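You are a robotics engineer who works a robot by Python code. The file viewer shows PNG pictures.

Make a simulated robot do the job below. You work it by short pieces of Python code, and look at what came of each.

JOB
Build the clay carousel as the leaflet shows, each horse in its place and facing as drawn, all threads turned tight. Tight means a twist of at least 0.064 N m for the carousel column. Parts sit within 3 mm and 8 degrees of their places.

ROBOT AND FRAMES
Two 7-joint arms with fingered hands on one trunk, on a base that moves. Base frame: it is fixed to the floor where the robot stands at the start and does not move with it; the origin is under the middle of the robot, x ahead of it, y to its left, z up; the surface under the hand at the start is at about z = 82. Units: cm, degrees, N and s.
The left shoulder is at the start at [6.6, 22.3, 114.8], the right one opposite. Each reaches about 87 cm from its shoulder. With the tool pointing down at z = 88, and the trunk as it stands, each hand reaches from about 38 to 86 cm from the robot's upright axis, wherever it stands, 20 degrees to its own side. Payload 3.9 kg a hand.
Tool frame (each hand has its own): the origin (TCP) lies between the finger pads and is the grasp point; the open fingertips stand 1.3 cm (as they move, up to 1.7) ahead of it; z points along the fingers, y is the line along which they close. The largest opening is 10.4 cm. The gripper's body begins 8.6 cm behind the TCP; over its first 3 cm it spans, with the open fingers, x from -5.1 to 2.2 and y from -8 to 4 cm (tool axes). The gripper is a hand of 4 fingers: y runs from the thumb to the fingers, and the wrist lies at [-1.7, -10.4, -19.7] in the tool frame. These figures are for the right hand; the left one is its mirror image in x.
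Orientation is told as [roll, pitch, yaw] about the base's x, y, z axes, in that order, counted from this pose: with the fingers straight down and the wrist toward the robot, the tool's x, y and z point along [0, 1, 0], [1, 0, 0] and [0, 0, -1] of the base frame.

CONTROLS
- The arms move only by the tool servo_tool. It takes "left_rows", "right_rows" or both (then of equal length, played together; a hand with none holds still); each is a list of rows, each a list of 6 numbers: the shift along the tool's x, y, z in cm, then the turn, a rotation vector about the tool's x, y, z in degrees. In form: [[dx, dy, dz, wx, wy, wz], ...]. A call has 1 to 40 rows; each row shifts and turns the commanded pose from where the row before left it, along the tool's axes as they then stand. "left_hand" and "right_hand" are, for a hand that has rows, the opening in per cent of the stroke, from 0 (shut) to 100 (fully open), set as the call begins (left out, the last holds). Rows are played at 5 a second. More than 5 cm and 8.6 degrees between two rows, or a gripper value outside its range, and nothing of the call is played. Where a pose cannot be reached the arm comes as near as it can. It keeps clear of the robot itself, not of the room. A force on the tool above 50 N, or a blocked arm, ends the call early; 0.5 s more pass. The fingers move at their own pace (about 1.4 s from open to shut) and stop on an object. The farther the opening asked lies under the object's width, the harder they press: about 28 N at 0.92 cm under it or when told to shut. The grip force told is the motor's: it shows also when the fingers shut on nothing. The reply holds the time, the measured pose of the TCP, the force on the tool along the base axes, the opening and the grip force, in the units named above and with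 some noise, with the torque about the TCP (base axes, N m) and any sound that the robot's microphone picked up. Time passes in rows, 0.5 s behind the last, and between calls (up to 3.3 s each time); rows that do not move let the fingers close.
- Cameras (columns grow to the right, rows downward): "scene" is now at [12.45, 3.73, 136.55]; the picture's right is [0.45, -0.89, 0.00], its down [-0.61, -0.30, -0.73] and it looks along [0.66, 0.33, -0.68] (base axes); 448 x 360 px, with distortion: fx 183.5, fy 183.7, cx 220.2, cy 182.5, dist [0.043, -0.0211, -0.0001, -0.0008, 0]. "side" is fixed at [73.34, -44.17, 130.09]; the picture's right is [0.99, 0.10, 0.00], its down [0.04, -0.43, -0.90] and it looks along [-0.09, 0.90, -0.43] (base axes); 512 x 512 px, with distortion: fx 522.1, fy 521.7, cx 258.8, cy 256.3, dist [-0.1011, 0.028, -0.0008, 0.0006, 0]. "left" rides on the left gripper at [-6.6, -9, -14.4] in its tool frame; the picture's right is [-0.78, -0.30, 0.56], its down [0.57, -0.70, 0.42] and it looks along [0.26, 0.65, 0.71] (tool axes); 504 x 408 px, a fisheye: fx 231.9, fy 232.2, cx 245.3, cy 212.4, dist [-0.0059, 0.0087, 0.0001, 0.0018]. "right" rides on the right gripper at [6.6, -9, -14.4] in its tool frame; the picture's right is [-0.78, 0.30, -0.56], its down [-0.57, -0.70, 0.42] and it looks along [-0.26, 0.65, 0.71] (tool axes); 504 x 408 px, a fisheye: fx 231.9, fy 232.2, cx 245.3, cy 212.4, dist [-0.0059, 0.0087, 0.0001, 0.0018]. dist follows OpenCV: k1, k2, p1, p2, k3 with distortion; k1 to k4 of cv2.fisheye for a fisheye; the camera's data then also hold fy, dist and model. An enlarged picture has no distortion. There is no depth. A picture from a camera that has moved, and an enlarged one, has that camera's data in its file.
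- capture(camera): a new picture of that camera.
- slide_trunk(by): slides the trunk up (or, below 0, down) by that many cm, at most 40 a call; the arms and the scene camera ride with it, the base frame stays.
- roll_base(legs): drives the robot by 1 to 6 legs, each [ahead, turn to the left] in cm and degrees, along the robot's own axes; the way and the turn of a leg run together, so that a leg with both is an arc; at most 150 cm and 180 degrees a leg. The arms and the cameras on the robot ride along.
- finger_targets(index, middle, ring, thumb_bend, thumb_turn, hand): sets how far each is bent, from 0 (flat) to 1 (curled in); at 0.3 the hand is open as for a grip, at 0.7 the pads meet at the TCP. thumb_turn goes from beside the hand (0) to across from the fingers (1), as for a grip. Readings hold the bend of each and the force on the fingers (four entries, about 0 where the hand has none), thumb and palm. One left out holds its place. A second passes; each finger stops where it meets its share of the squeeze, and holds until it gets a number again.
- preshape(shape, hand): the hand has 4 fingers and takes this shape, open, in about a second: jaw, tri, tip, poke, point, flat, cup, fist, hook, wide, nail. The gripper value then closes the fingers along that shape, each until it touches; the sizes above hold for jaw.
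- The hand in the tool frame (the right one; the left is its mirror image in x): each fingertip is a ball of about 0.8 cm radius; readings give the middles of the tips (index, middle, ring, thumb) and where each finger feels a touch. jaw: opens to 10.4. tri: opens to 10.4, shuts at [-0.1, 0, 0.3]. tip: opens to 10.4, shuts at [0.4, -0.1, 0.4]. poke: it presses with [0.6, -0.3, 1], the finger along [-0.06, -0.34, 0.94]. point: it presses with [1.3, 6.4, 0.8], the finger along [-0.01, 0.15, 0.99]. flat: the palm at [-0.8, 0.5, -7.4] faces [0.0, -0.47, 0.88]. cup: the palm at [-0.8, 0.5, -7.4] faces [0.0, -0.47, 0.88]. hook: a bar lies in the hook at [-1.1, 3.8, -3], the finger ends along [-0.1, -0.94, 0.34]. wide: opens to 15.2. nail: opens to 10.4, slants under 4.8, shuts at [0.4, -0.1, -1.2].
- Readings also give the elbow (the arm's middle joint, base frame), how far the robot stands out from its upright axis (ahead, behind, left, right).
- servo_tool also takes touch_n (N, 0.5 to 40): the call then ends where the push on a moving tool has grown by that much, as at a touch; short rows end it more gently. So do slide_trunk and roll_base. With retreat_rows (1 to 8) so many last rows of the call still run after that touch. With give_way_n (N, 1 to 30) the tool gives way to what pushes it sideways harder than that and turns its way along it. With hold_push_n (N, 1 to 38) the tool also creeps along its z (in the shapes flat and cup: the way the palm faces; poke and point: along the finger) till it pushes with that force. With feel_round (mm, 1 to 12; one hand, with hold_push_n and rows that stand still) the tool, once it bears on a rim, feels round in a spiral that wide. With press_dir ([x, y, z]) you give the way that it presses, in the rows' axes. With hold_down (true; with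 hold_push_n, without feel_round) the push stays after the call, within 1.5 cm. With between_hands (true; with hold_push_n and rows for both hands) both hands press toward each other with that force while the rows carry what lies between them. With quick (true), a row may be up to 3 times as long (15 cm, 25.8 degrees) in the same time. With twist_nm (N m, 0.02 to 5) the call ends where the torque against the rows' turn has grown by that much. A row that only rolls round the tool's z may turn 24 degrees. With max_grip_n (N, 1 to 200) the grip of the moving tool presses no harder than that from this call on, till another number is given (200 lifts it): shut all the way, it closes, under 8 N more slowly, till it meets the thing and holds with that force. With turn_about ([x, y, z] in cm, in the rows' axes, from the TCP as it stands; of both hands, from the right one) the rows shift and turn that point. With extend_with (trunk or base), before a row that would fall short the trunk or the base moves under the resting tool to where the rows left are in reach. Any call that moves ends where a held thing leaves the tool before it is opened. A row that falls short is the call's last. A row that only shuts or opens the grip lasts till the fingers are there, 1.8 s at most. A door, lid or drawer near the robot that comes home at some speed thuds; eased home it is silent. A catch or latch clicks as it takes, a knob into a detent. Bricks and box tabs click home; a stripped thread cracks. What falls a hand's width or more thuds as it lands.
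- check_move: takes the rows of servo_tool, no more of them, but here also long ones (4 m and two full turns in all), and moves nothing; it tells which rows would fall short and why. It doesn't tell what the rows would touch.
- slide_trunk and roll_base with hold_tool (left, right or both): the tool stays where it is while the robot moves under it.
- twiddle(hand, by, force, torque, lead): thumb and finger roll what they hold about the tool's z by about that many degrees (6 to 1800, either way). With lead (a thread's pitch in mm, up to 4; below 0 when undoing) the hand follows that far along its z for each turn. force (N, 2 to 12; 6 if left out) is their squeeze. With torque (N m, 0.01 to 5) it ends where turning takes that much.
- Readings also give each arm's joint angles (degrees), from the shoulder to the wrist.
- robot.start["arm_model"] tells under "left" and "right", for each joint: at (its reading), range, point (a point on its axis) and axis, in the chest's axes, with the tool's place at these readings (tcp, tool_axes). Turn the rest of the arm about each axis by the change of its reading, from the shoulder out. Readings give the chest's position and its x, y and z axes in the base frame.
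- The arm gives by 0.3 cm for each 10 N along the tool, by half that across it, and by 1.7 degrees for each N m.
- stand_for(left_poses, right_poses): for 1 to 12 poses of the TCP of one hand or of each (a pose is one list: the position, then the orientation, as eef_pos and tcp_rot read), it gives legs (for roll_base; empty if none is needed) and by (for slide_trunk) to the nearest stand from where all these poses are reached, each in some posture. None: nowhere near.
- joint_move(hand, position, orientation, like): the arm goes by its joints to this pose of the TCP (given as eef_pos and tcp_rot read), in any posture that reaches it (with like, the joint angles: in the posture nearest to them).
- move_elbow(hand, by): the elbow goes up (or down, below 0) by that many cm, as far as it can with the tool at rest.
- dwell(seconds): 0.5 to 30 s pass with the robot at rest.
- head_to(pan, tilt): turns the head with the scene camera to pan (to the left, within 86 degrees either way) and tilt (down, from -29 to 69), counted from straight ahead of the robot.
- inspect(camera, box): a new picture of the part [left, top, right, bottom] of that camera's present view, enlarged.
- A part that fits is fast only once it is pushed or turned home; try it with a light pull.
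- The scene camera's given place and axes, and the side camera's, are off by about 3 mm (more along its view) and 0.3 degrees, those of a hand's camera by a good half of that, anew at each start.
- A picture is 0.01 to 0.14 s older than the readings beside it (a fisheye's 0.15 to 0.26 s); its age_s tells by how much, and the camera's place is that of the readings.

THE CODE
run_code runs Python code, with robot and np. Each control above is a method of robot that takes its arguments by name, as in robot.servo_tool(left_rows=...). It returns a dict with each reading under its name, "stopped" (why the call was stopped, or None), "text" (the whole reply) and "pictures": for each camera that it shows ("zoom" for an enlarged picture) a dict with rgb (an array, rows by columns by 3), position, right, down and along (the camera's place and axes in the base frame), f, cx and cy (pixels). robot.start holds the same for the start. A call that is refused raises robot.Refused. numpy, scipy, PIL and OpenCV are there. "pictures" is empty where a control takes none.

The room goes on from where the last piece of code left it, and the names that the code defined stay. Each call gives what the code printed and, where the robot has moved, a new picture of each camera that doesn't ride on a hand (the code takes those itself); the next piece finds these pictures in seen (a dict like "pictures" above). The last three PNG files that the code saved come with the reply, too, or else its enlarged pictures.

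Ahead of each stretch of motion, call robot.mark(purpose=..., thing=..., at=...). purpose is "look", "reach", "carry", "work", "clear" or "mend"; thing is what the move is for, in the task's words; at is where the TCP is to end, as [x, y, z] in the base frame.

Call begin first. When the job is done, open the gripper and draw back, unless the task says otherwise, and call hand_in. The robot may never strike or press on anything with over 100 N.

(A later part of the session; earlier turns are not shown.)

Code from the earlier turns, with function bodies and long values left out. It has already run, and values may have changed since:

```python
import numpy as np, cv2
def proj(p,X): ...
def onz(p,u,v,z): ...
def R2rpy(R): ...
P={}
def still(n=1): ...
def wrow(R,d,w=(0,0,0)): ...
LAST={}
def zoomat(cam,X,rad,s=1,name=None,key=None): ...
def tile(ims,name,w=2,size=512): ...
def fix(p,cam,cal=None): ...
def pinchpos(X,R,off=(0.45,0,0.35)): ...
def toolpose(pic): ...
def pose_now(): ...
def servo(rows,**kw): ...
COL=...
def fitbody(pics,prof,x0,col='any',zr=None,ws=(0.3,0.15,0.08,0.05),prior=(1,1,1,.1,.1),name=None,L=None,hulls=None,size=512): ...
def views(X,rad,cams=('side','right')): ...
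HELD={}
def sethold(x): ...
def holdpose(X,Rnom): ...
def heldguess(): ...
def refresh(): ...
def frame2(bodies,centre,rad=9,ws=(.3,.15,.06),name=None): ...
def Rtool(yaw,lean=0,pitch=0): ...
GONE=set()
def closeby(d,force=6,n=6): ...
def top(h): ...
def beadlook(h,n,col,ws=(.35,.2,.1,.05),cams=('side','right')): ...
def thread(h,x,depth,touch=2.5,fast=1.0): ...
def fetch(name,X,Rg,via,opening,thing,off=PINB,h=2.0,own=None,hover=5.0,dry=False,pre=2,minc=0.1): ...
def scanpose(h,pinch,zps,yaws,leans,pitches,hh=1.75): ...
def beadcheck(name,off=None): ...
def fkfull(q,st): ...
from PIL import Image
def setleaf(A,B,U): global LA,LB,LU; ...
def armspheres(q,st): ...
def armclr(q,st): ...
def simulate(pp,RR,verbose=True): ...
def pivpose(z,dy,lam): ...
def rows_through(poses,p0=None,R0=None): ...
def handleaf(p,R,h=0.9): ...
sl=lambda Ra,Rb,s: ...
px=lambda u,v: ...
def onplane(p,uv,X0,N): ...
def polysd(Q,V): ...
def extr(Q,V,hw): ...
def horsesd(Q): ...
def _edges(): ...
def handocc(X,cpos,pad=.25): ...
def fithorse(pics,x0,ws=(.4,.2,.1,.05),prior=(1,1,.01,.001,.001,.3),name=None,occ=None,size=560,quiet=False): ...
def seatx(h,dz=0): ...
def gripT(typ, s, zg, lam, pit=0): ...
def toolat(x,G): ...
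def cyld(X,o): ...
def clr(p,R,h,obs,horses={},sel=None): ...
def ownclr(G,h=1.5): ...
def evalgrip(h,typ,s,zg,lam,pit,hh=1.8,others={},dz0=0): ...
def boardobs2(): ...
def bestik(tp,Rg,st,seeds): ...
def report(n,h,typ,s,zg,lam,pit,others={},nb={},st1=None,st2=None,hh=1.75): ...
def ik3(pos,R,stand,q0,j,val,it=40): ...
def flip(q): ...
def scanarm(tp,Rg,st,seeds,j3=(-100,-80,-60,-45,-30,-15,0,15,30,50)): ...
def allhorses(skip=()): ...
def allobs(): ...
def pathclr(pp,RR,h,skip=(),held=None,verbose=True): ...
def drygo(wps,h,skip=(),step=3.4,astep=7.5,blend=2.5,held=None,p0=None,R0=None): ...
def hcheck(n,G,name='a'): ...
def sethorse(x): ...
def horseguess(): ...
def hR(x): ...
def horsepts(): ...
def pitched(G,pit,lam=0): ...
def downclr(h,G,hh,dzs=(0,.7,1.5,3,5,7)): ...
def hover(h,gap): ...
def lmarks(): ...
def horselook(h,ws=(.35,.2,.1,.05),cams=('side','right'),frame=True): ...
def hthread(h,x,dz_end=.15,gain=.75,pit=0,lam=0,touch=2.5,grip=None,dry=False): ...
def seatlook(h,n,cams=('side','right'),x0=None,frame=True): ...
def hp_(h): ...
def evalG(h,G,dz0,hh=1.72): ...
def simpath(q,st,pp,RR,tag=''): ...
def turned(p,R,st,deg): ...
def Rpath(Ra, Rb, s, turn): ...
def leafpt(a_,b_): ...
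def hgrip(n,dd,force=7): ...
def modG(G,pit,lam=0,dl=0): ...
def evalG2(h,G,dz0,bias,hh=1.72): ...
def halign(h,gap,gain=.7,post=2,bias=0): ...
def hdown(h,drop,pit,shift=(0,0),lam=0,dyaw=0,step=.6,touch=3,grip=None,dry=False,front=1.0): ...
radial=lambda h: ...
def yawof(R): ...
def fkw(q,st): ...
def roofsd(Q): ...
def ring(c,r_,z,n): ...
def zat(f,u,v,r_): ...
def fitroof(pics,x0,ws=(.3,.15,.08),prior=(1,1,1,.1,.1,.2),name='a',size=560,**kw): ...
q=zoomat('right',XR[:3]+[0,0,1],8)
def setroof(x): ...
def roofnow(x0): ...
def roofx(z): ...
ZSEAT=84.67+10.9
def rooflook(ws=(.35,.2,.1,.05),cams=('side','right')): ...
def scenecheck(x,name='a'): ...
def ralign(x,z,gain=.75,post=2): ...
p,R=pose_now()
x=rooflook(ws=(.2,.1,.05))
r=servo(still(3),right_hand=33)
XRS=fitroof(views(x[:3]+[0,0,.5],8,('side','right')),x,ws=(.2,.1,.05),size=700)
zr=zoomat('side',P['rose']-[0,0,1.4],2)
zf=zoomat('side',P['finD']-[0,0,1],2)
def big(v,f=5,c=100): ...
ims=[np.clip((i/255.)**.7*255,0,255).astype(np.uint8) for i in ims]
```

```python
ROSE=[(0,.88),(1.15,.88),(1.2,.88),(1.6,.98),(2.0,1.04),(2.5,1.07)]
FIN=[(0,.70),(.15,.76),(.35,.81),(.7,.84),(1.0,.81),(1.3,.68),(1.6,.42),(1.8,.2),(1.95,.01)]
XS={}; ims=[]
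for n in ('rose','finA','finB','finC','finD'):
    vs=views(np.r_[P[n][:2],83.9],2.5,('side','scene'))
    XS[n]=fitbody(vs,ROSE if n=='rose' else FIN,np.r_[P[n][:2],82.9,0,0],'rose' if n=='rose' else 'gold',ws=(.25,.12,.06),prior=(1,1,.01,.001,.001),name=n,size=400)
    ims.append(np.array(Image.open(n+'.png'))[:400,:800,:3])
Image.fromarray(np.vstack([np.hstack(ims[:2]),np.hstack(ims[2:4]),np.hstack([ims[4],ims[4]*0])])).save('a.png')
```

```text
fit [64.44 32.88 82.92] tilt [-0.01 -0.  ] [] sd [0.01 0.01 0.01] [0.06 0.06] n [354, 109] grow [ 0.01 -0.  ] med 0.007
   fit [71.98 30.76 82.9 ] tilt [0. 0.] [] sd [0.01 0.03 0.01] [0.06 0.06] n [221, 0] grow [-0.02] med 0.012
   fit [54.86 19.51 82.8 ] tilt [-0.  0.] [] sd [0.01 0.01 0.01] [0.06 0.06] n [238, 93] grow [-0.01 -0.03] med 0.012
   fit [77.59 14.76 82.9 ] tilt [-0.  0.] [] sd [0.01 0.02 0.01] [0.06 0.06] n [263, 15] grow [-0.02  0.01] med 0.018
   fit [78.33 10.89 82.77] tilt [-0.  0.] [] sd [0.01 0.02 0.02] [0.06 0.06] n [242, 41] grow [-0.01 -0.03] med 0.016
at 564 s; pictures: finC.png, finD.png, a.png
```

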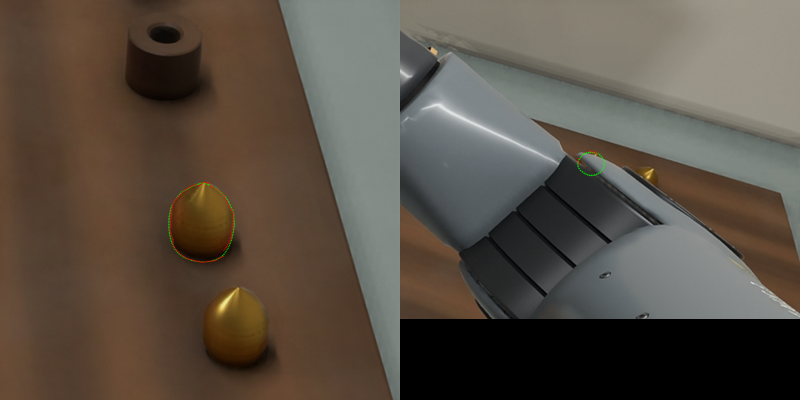

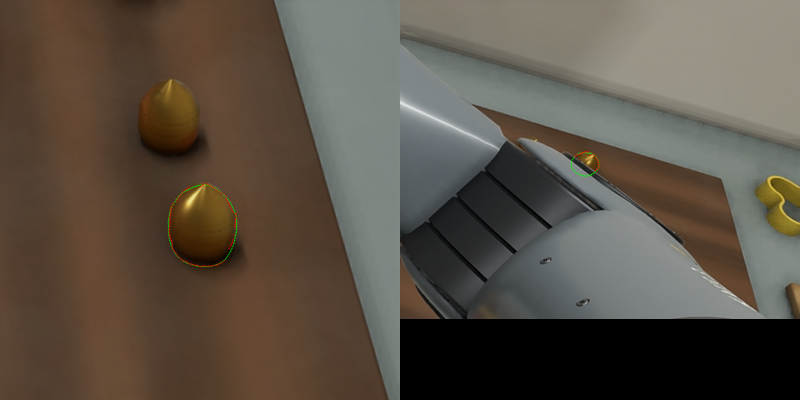

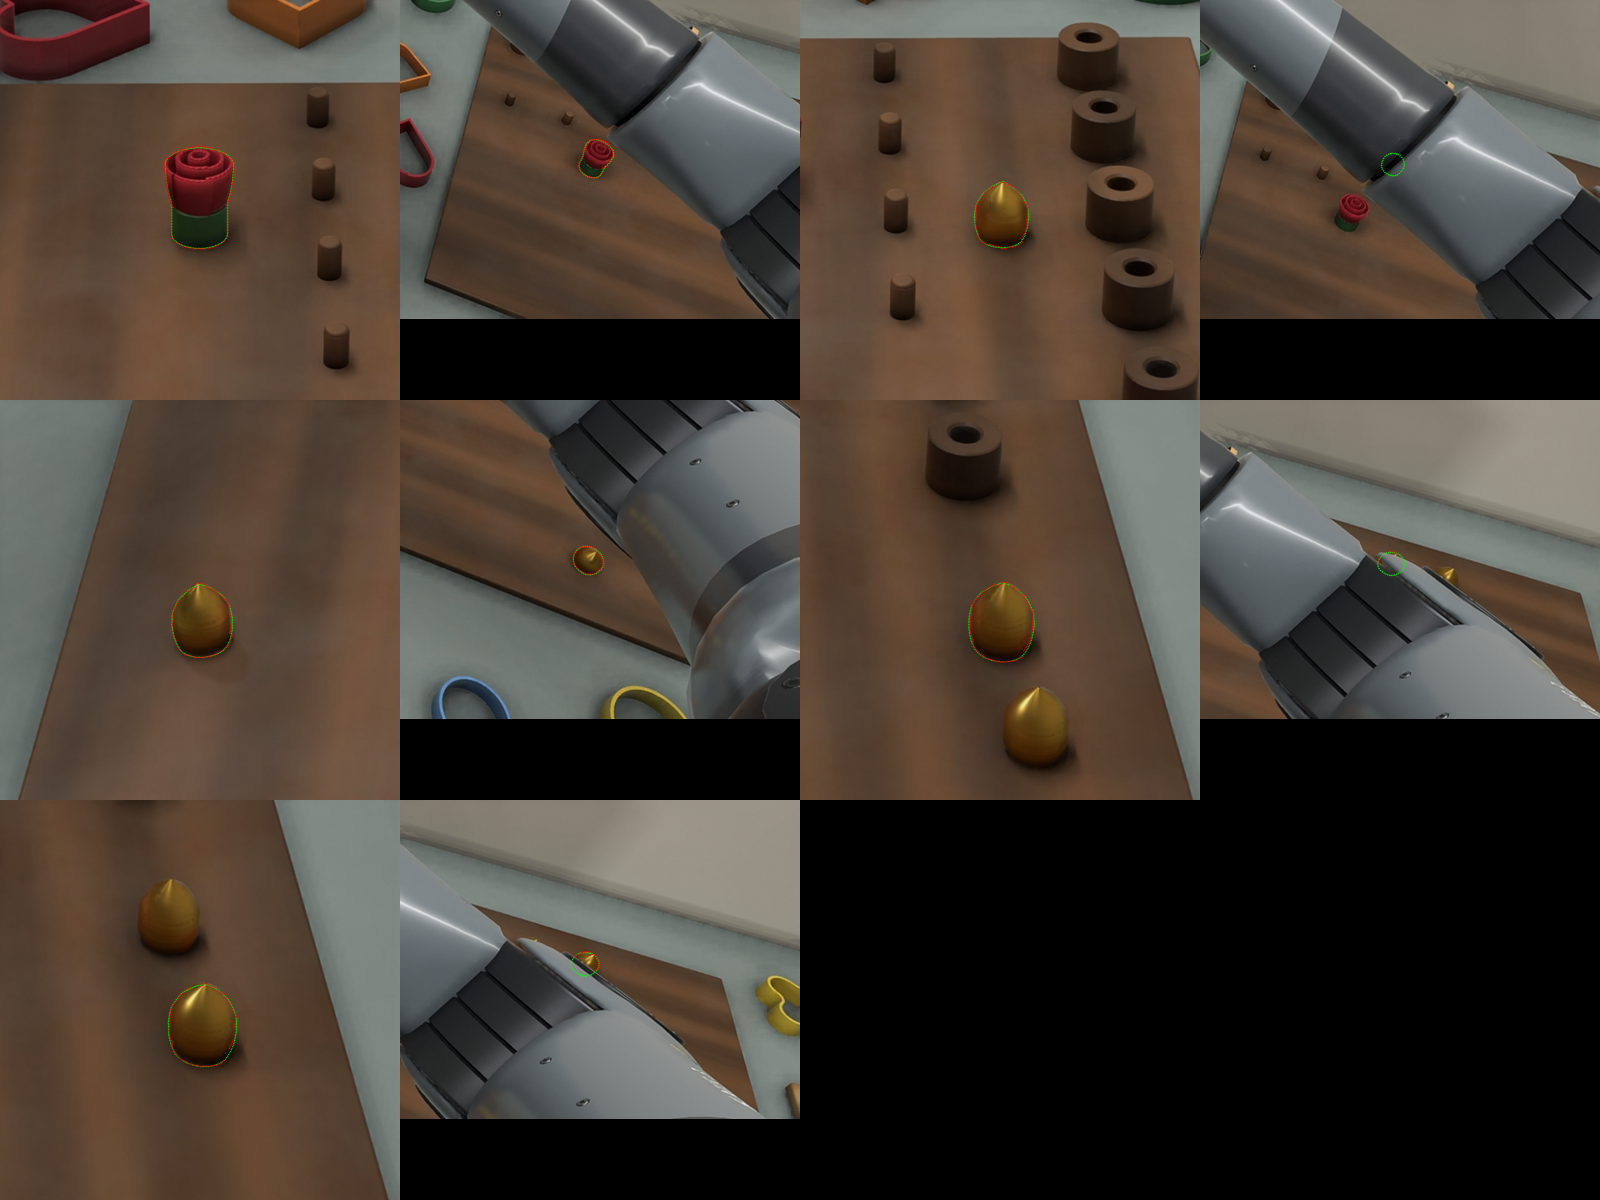

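```python
_allobs=allobs
ONTOP={}
def allobs():
    o=_allobs(); c=P['c']
    o.update(roofdisc=(c,7.0,94.3,95.68),roofcone1=(c,3.3,95,96.1),roofcone2=(c,2.3,95,96.5),roofcone3=(c,1.6,95,97.2),hub=(c,1.1,95,98.56))
    for i,y in enumerate((40.4,35.7,30.9,26.2)): o['peg%d'%i]=([67.62+.55*i,y],.4,82.9,84.2)
    for k in ('pole1','pole2','pole3','pole4','col'): o['cup'+k]=(P[k],1.0,82.9,84.7)
    o.update(ONTOP); return o
PINR=np.array([.48,-.12,.35])
Rg=Rtool(45,2,-2); tg=pinchpos(XS['rose'][:3]*[1,1,0]+[0,0,82.9+1.35],Rg,PINR); p,R=pose_now()
wps=[(p+[0,0,4],R),(np.array([67,52,102.]),Rg),(tg+[0,1,9],Rg),(tg+[0,0,2.6],Rg)]
rows,pp,RR=drygo(wps,2.5,blend=1.8); assert simulate(pp,RR,False)>2.5
robot.mark(purpose='reach',thing='rose',at=list(map(float,tg)))
r=servo(rows+still(2))
def partcheck(n,prof,col,zg,off):
    X=XS[n][:3]*[1,1,0]+[0,0,82.9]; q=zoomat('right',X+[0,0,1],2.8); x=fitbody([fix(q,'right')],prof,np.r_[X,0,0],col,ws=(.35,.2,.1,.05),prior=(1,1,.003,.001,.001),name='t',size=560)
    pt,Rt=toolpose(q); x[:3]=onz(fix(q,'right'),*proj(fix(q,'right'),x[None,:3]+[0,0,1])[0],83.9)-[0,0,1]
    d=pinchpos(x[:3]+[0,0,zg],Rt,off)-pt; p,R=pose_now(); d2=pinchpos(X+[0,0,zg],R,off)-p; print('   to go',d,'| by side',d2)
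    tile([np.array(Image.open('t.png'))[:560,:560,:3],zoomat('side',X+[0,0,2],4)['rgb']],'a',size=560,w=2); return d,d2
d,d2=partcheck('rose',ROSE,'rose',1.35,PINR)
```

```text
hand clearance {'roofcone3': 0.13, 'hub': 0.35, 'roofcone2': 0.51} held {}
   sim: leaflet arm 2.5 (fore) hand 11.6 wall 10.8 margin 23 [-27.  45.  13. 115.  46. -51.   6.] elb [ 30.   2. 108.]
   15 rows; every row is in reach
stop: None | t 567.1 | pos [64.87 32.66 87.11] rot [ 2.  -2.  45.4] | F [0.3 0.2 1. ] M [-0.03  0.   -0.01] | w 3.53 gf 0.0
   q [-26.6  44.2  13.2 114.7  46.  -51.9   4.9] elb [ 30.13   2.76 107.57] chest z 126.37 ff [0.0, 0.0, 0.1, 0.1, 0.0, 0.0]
   >> right joints allow a turn about the tool's z of: [220.0, -190.0]
   >> stops so far: 1
   now [64.84 32.67 87.08] [ 2.04 -2.03 45.38]
   fit [64.43 32.74 82.9 ] tilt [1.29 1.4 ] [] sd [0.02 0.02 0.  ] [1.05 0.62] n [231] grow [-0.] med 0.006
   to go [ 0.05 -0.21 -2.45] | by side [ 0.02 -0.06 -2.49]
at 567 s; pictures: scene, side, t.png, a.png
```

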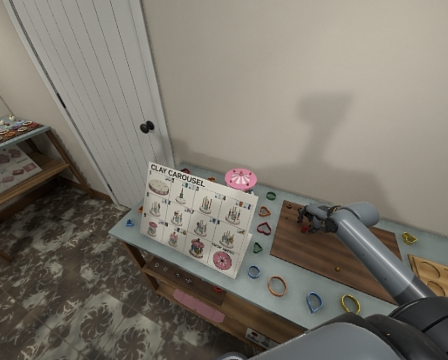

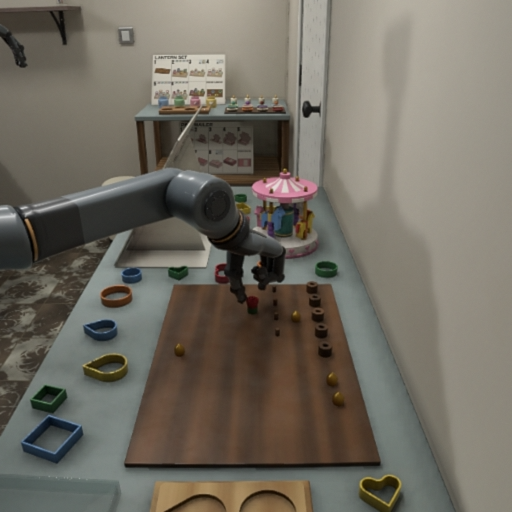

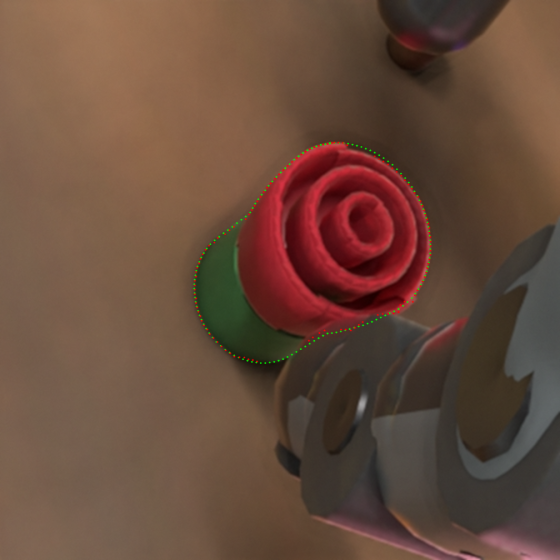

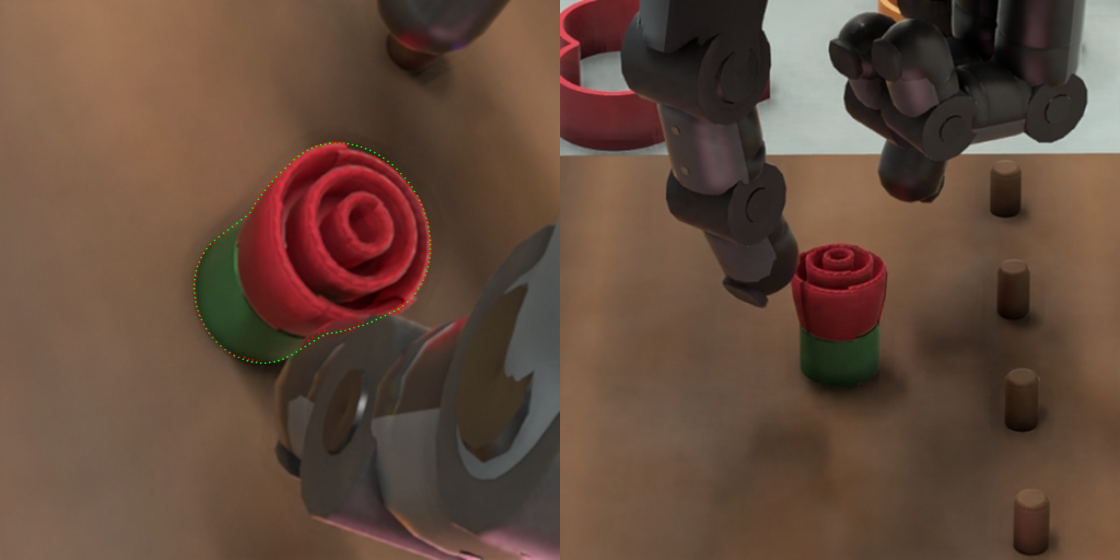

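```python
import inspect as _i
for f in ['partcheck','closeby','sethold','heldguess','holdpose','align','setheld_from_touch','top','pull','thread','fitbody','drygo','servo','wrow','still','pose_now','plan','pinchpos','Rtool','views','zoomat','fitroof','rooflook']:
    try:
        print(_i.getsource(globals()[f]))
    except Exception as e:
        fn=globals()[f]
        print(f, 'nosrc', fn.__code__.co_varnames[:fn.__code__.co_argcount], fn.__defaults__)
print(pose_now())
print(ROSE, FIN, XS, GONE, ONTOP)
```

```text
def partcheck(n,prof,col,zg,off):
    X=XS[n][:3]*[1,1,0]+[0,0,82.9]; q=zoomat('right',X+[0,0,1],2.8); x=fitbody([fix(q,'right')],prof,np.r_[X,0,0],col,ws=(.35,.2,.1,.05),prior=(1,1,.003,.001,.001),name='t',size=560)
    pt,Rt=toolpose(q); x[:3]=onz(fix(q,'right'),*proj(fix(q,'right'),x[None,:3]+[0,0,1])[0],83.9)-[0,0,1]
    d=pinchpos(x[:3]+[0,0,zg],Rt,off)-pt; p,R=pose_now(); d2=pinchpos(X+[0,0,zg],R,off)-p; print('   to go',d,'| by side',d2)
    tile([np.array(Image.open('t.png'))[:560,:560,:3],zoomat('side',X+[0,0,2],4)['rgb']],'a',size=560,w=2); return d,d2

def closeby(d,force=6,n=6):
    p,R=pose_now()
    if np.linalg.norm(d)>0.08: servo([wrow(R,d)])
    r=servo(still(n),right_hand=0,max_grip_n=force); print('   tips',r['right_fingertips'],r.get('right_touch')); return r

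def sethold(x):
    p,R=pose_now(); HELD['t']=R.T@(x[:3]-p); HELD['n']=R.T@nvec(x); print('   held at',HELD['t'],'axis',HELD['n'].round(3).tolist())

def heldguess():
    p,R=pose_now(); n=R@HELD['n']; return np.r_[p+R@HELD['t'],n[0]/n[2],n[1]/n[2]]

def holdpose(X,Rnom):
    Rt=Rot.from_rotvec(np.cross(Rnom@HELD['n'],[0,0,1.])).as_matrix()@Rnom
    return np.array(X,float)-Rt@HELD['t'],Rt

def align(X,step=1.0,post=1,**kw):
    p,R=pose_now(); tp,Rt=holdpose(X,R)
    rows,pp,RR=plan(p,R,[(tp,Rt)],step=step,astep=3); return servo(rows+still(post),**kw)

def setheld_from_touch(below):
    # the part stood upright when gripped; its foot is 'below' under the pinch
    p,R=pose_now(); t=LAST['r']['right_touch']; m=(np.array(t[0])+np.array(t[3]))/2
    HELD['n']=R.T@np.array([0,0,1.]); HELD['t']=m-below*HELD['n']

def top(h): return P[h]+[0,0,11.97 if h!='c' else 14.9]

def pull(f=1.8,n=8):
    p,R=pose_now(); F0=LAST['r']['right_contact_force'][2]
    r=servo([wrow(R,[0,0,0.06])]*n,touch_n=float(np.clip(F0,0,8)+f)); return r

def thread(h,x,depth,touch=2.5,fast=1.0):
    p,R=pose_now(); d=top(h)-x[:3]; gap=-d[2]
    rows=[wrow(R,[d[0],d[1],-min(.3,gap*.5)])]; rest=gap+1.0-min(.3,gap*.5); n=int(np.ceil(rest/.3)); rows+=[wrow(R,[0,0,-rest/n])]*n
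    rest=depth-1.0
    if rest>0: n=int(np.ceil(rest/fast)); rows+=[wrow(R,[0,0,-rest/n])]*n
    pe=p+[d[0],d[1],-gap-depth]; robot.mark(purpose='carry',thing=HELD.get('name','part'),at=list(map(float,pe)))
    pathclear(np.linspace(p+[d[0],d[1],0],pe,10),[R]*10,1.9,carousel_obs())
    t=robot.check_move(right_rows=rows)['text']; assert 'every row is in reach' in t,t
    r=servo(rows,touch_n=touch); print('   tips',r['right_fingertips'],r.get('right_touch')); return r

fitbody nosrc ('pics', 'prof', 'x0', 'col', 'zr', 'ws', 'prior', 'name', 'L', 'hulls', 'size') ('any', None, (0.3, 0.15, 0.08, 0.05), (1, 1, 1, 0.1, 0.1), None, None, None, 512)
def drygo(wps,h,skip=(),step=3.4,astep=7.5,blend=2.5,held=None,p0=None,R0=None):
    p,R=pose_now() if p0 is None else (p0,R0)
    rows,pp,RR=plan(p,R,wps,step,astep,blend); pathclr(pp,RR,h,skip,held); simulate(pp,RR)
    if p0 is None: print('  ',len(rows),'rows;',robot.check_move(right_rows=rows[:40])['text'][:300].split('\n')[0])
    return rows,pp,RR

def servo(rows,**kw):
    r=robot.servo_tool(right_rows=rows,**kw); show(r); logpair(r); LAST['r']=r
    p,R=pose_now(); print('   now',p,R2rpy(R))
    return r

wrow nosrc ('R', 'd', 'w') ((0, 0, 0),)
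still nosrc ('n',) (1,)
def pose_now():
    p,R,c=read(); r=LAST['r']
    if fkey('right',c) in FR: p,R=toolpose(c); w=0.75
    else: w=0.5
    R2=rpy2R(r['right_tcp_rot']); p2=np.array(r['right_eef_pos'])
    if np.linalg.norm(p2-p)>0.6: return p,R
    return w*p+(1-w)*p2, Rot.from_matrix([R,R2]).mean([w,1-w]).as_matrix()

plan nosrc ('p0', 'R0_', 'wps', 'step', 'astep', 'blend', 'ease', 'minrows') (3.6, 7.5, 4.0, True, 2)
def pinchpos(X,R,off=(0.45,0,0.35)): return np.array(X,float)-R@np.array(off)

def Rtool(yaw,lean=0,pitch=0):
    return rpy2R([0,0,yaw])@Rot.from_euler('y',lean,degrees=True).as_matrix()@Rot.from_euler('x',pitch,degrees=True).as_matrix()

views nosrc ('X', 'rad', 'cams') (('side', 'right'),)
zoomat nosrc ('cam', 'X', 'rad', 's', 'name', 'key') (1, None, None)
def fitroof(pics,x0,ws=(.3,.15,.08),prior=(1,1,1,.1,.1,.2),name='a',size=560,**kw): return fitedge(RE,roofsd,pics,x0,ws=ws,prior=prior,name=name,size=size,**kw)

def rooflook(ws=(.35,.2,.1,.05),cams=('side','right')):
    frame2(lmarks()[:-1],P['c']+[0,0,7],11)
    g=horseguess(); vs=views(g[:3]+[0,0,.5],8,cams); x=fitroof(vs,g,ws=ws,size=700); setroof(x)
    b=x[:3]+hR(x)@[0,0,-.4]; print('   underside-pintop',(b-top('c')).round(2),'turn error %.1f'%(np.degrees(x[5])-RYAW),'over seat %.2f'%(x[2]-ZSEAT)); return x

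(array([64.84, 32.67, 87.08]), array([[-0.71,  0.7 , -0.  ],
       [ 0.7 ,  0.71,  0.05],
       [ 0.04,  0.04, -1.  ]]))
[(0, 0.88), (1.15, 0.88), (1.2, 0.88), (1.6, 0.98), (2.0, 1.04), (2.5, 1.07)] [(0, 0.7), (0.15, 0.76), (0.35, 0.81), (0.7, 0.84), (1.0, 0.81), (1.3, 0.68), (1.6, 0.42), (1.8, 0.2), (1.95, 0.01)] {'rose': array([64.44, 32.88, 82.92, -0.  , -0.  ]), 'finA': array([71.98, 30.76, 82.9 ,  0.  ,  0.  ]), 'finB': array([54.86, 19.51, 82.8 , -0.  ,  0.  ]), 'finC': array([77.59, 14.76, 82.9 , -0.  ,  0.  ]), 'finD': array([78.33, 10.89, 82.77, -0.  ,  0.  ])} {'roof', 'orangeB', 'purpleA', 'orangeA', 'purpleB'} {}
at 567 s; pictures: none, as the robot has not moved
```

```python
d,d2=partcheck('rose',ROSE,'rose',1.35,PINR)
r=LAST['r']; print(r['right_fingertips'], r['right_gripper_opening'] if 'right_gripper_opening' in r else [k for k in r.keys()])
q=robot.capture('right')['pictures']['right']; Image.fromarray(q['rgb']).save('b.png')
```

```text
fit [64.43 32.74 82.9 ] tilt [1.5  1.39] [] sd [0.02 0.02 0.  ] [1.02 0.63] n [229] grow [-0.01] med 0.006
   to go [ 0.04 -0.21 -2.45] | by side [ 0.02 -0.06 -2.49]
[[0.95, 2.46, 0.44], [-1.1, -0.26, -4.59], [-3.06, -0.61, -5.44], [0.02, -2.62, 0.34]] ['stopped', 'text', 'clock', 'left_eef_pos', 'left_tcp_rot', 'left_contact_force', 'left_mean force', 'left_moment', 'left_grip_width', 'left_grip_force', 'left_shape', 'left_bend', 'left_finger forces', 'left_fingertips', 'left_joint angles', 'left_elbow', 'right_eef_pos', 'right_tcp_rot', 'right_contact_force', 'right_mean force', 'right_moment', 'right_grip_width', 'right_grip_force', 'right_shape', 'right_bend', 'right_finger forces', 'right_fingertips', 'right_joint angles', 'right_elbow', "right joints allow a turn about the tool's z of", 'trunk travel left (down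, up)', 'robot x, y, heading', 'stands out', 'chest position', 'chest axes', 'head pan, tilt', 'stops so far', 'pictures']
Traceback (most recent call last):
  File "code217", line 3, in <module>
    q=robot.capture('right')['pictures']['right']; Image.fromarray(q['rgb']).save('b.png')
      ~~~~~~~~~~~~~^^^^^^^^^
TypeError: Robot.__getattr__.<locals>.call() takes 0 positional arguments but 1 was given
at 567 s; pictures: t.png, a.png
```

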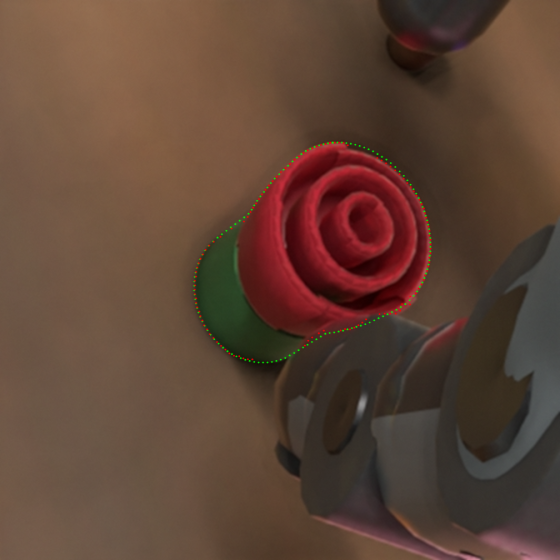

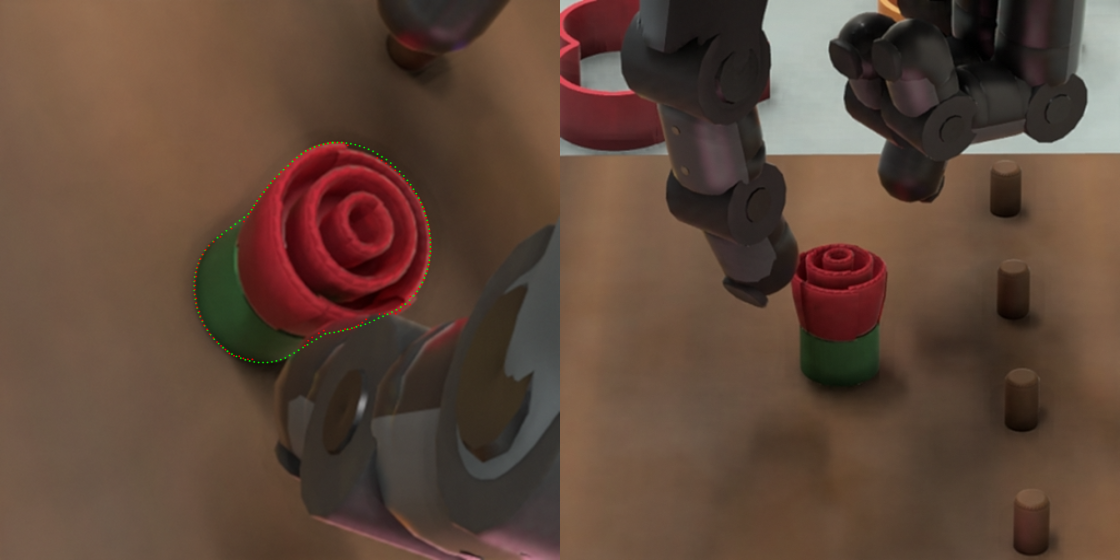

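```python
p,R=pose_now(); d=np.array([0.04,-0.15,-2.47])
robot.mark(purpose='reach',thing='rose',at=list(map(float,p+d)))
r=servo([wrow(R,d*0.45),wrow(R,d*0.35),wrow(R,d*0.2)]+still(1))
d,d2=partcheck('rose',ROSE,'rose',1.35,PINR)
```

```text
stop: None | t 568.2 | pos [65.   32.51 84.65] rot [ 2.1 -2.  45.4] | F [-0.6 -0.2 -0.2] M [-0.02  0.02 -0.01] | w 3.53 gf 0.0
   q [-25.8  43.   11.1 111.4  45.2 -49.2   3.2] elb [ 30.02   3.23 107.02] chest z 126.37 ff [0.1, 0.0, 0.1, 0.1, 0.0, 0.0]
   >> right joints allow a turn about the tool's z of: [220.0, -190.0]
   >> stops so far: 1
   now [65.   32.56 84.63] [ 2.01 -2.04 45.46]
   fit [64.44 32.96 82.9 ] tilt [-0.    0.01] [] sd [0.01 0.01 0.  ] [0.06 0.07] n [274] grow [-0.] med 0.01
   to go [-0.14  0.08 -0.01] | by side [-0.14  0.05 -0.04]
at 568 s; pictures: scene, side, t.png, a.png
```

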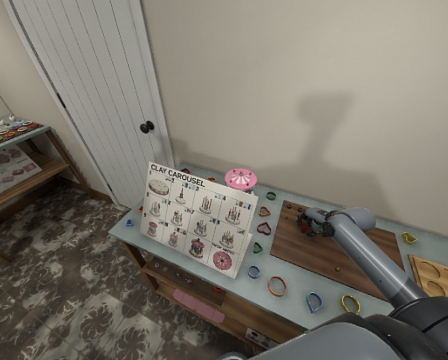

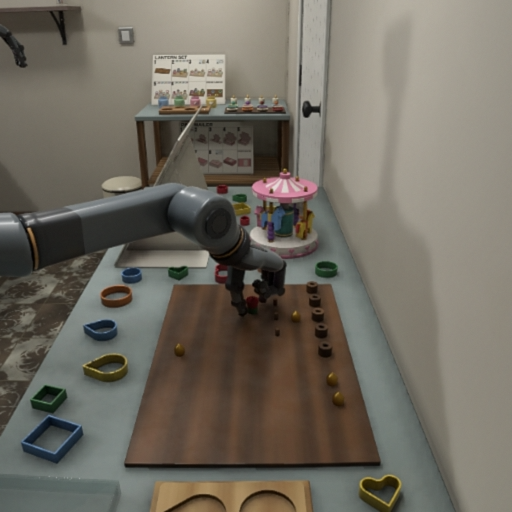

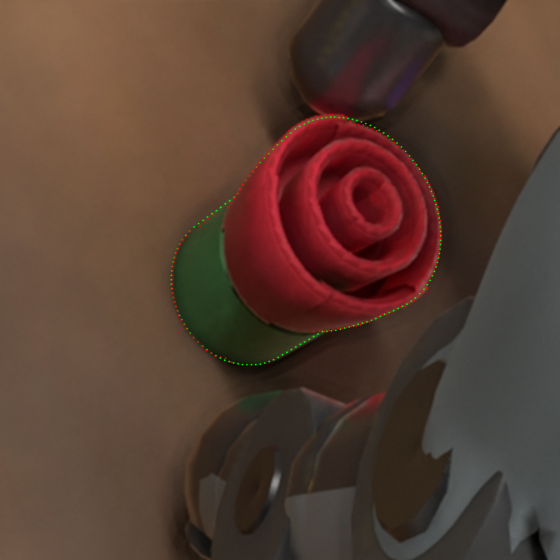

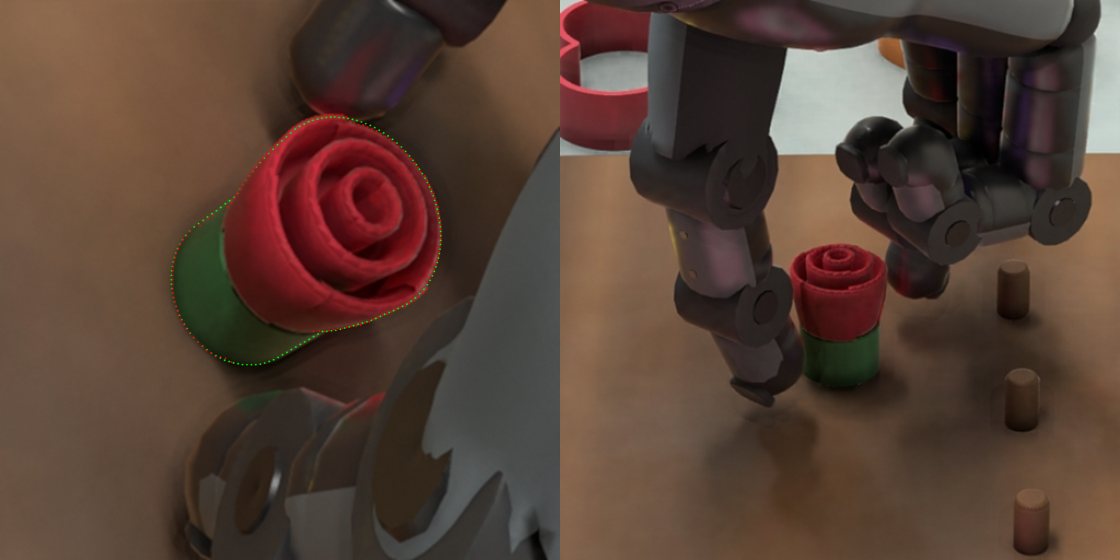

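```python
r=closeby(np.array([-0.10,0.05,-0.02]),force=7,n=6)
X=XS['rose'][:3]*[1,1,0]+[0,0,82.9]
vs=views(X+[0,0,1.3],2.8)
x=fitbody(vs,ROSE,np.r_[X,0,0],'rose',ws=(.3,.15,.08,.05),prior=(1,1,.3,.2,.2),name='a',size=560); sethold(x); HELD['name']='rose'
```

```text
stop: None | t 568.6 | pos [64.75 32.53 84.65] rot [ 2.1 -2.  45.4] | F [-0.3  0.4 -0.2] M [-0.01  0.02  0.02] | w 3.53 gf 0.1
   q [-26.   42.9  11.1 111.6  44.9 -49.2   3.4] elb [ 29.91   3.13 106.92] chest z 126.37 ff [0.0, 0.0, 0.0, 0.0, 0.0, 0.0]
   >> right joints allow a turn about the tool's z of: [220.0, -190.0]
   >> stops so far: 1
   now [64.77 32.47 84.64] [ 2.03 -2.   45.38]
stop: None | t 570.8 | pos [64.75 32.53 84.66] rot [ 2.1 -2.  45.4] | F [-0.1 -0.3  0. ] M [0.   0.02 0.01] | w 1.19 gf 6.8
   q [-26.   42.9  11.1 111.6  44.9 -49.2   3.4] elb [ 29.86   3.12 106.68] chest z 126.37 ff [7.1, 0.0, 0.1, 0.1, 7.1, 0.0]
   >> right joints allow a turn about the tool's z of: [220.0, -190.0]
   >> stops so far: 1
   now [64.77 32.47 84.65] [ 2.03 -2.   45.38]
   tips [[0.82, 1.07, 0.51], [-1.05, -0.29, -5.43], [-2.99, -0.64, -6.27], [-0.14, -1.8, 0.2]] [[0.72, 0.56, 0.35], None, None, [-0.16, -1.23, 0.11]]
   fit [64.36 32.51 83.  ] tilt [-0.48  2.46] [] sd [0.02 0.08 0.02] [0.56 2.19] n [187, 122] grow [0.02 0.01] med 0.012
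   held at [ 0.26 -0.31  1.65] axis [0.071, 0.06, -0.996]
at 571 s; pictures: scene, side, a.png
```

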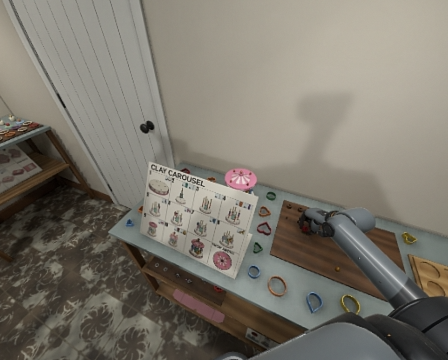

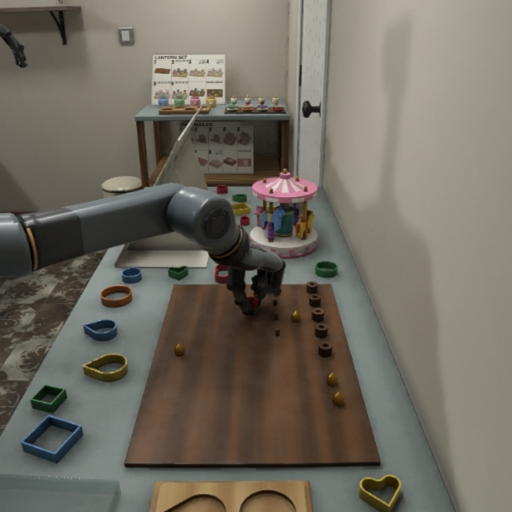

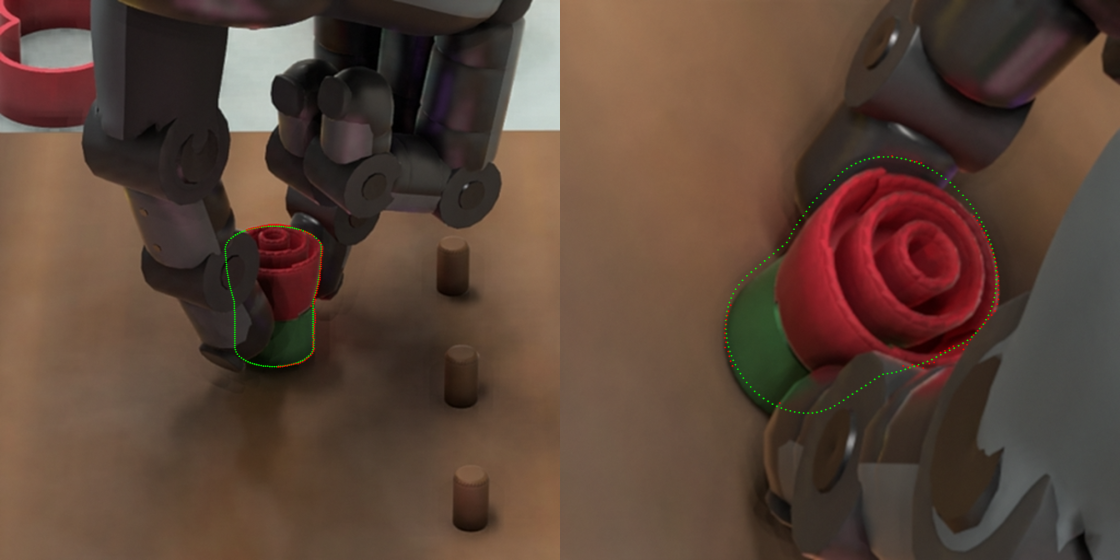

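```python
vs=views(x[:3]+[0,0,1.3],2.4)
x=fitbody(vs,ROSE,x,'rose',ws=(.4,.3,.2,.1,.06),prior=(1,1,.3,.2,.2),name='a',size=700); sethold(x)
GONE.add('rose')
p,R=pose_now()
tp,Rt=holdpose(top('c')+[0,0,1.2],Rtool(45,2,-2)); print(tp,R2rpy(Rt))
print([ (o if not hasattr(o,'__len__') else len(o)) for o in allobs()][:3])
rows,pp,RR=drygo([(p+[0,0,4],R),(np.array([66,45,103.5]),Rt),(tp+[0,-3,2.2],Rt),(tp,Rt)],None) if False else (None,None,None)
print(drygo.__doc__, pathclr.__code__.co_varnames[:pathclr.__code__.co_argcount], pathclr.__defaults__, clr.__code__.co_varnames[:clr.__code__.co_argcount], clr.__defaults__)
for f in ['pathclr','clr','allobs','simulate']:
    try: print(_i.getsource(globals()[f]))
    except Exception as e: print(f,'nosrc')
```

```text
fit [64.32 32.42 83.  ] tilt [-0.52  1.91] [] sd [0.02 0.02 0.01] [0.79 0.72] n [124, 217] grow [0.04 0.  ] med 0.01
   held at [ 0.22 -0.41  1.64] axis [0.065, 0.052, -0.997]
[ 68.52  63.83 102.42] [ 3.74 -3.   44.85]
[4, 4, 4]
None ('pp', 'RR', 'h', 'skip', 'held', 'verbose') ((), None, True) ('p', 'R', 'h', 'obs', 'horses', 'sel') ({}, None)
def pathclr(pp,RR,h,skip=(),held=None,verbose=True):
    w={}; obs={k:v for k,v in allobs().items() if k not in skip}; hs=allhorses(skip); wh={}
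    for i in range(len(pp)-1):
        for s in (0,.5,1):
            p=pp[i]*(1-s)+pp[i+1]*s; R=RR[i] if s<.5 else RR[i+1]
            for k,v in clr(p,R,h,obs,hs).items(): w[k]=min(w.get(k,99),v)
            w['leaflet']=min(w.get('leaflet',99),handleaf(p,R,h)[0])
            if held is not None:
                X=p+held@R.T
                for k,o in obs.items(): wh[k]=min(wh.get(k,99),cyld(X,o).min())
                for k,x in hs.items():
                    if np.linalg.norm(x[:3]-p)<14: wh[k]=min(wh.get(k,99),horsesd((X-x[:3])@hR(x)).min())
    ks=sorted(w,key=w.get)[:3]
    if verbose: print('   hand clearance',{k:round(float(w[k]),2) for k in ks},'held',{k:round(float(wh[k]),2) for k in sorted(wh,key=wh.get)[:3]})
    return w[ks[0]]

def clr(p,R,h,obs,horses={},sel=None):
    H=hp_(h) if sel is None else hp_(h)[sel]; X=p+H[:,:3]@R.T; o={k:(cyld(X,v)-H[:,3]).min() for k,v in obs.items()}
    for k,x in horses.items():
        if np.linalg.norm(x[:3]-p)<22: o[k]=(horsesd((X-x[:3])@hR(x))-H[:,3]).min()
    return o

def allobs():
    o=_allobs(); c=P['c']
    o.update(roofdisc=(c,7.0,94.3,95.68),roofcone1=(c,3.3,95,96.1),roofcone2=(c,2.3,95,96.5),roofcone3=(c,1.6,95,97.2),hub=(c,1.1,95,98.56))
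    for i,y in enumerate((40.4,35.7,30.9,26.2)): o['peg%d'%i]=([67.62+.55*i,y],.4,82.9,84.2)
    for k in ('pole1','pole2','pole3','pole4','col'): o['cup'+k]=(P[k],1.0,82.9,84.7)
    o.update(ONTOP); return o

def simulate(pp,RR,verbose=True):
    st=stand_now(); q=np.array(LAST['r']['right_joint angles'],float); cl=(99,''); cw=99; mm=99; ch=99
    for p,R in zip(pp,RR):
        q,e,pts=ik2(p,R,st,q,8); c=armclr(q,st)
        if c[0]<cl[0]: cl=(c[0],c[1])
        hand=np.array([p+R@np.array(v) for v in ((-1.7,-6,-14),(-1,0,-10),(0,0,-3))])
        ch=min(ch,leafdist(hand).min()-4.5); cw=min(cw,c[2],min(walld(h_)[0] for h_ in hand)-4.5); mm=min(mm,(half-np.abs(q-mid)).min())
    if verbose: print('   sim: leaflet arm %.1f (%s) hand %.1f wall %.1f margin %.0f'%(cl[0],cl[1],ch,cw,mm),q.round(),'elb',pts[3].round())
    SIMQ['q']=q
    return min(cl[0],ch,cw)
at 571 s; pictures: a.png
```

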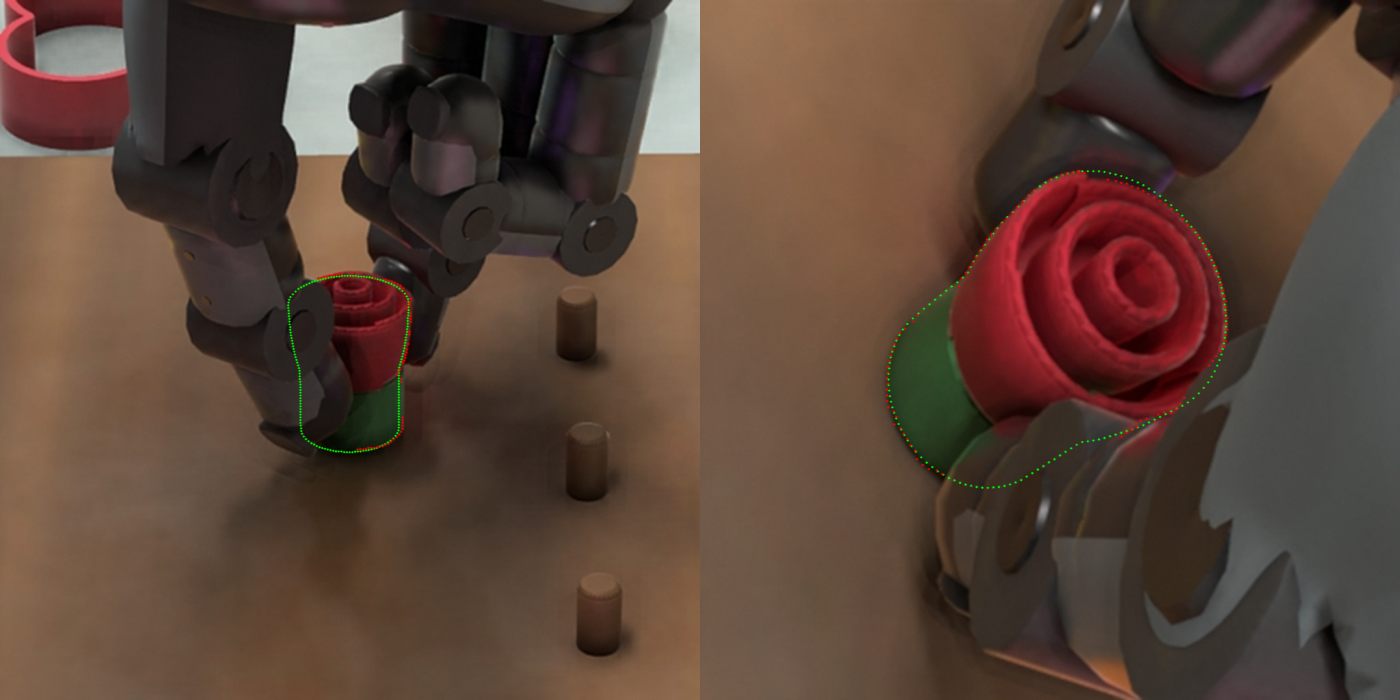

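```python
p,R=pose_now()
tp,Rt=holdpose(top('c')+[0,0,1.0],Rtool(45,2,-2))
heldpts=np.array([HELD['t']+[a,b,0] for a,b in ((0,0),(.9,0),(-.9,0),(0,.9),(0,-.9))])
wps=[(p+[0,0.2,5],R),(np.array([66.3,46,102.5]),Rt),(tp+[-0.3,-3,1.8],Rt),(tp,Rt)]
rows,pp,RR=drygo(wps,12,held=heldpts)
print(np.round(pp,1))
```

```text
hand clearance {'board': 0.19, 'cuppole1': 0.24, 'peg1': 1.11} held {'board': 0.06, 'pin': 1.0, 'hub': 1.95}
   sim: leaflet arm 6.1 (fore) hand 12.9 wall 9.9 margin 24 [ 32.  45. -19.  94.  37. -71.  32.] elb [ 46.  24. 111.]
   15 rows; every row is in reach
[[ 64.8  32.5  84.6]
 [ 64.8  32.5  85.7]
 [ 64.8  32.8  88.5]
 [ 64.9  34.2  91.1]
 [ 65.2  36.5  93.3]
 [ 65.5  38.8  95.6]
 [ 65.7  41.1  97.8]
 [ 66.   43.4 100. ]
 [ 66.3  45.8 101.9]
 [ 66.7  48.7 102.8]
 [ 67.1  51.9 103.1]
 [ 67.5  55.  103.4]
 [ 67.9  58.2 103.7]
 [ 68.3  61.2 103.5]
 [ 68.5  63.2 102.6]
 [ 68.5  63.8 102.2]]
at 571 s; pictures: scene, side
```

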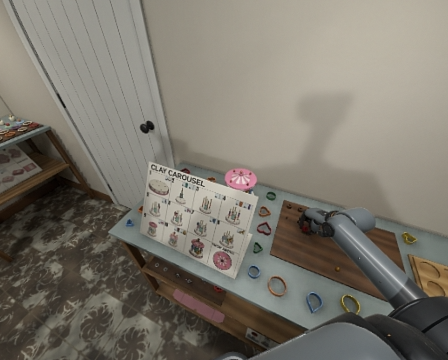

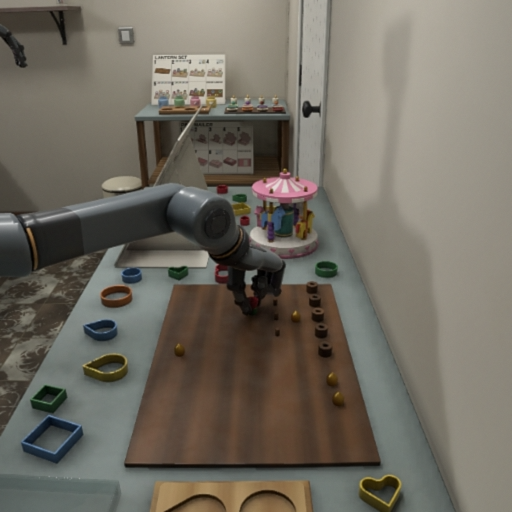

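```python
print(P['pole1'])
for h in (0.6,1.0,12):
    print(h, hp_(h)[:, :3].min(0), hp_(h)[:, :3].max(0))
pathclr(pp,RR,1.0,held=heldpts)
```

```text
[74.54 41.14 96.47]
0.6 [ -3.3   -5.07 -11.79] [1.25 3.4  0.37]
1.0 [ -3.3   -5.07 -11.79] [1.25 3.4  0.37]
12 [ -3.3  -12.05 -11.79] [ 1.25 11.95  0.37]
   hand clearance {'board': 0.58, 'pin': 1.5, 'peg1': 2.29} held {'board': 0.06, 'pin': 1.0, 'hub': 1.95}
at 571 s; pictures: none, as the robot has not moved
```

```python
robot.mark(purpose='carry',thing='rose',at=list(map(float,tp)))
r=servo(rows+still(3))
print(r['right_fingertips'],r.get('right_touch'))
frame2(lmarks()[:-1],P['c']+[0,0,7],11)
g=heldguess(); vs=views(g[:3]+[0,0,.3],3.2)
x=fitbody(vs,ROSE,g,'rose',ws=(.4,.3,.2,.1,.06),prior=(1,1,1,.2,.2),name='a',size=700); sethold(x); print(x[:3]-top('c'))
```

```text
stop: None | t 574.5 | pos [ 68.59  63.78 102.26] rot [ 3.7 -3.  44.5] | F [ 1.1 -0.4  0.2] M [0.02 0.01 0.01] | w 1.19 gf 7.3
   q [ 31.8  44.8 -18.8  94.   36.2 -71.7  32. ] elb [ 46.26  24.18 110.45] chest z 126.37 ff [6.9, 0.0, 0.1, 0.1, 7.0, 0.0]
   >> right joints allow a turn about the tool's z of: [120.0, -90.0]
   >> stops so far: 1
   now [ 68.58  63.82 102.28] [ 3.7  -3.1  44.58]
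[[0.82, 1.07, 0.51], [-1.11, -0.14, -5.72], [-2.97, -0.49, -6.38], [0.07, -1.81, 0.32]] [[0.67, 0.78, 0.28], None, None, [-0.05, -1.22, 0.25]]
   frame2 [-0.02  0.07  0.06 -0.28  0.12  0.02] n [43, 35, 53, 170] med 0.012
   fit [ 68.04  63.84 100.6 ] tilt [-0.68 -1.41] [] sd [0.03 0.02 0.01] [0.79 0.71] n [149, 176] grow [0.02 0.  ] med 0.011
   held at [ 0.35 -0.41  1.62] axis [0.053, 0.027, -0.998]
[-0.02  0.    1.03]
at 575 s; pictures: scene, side, a.png
```

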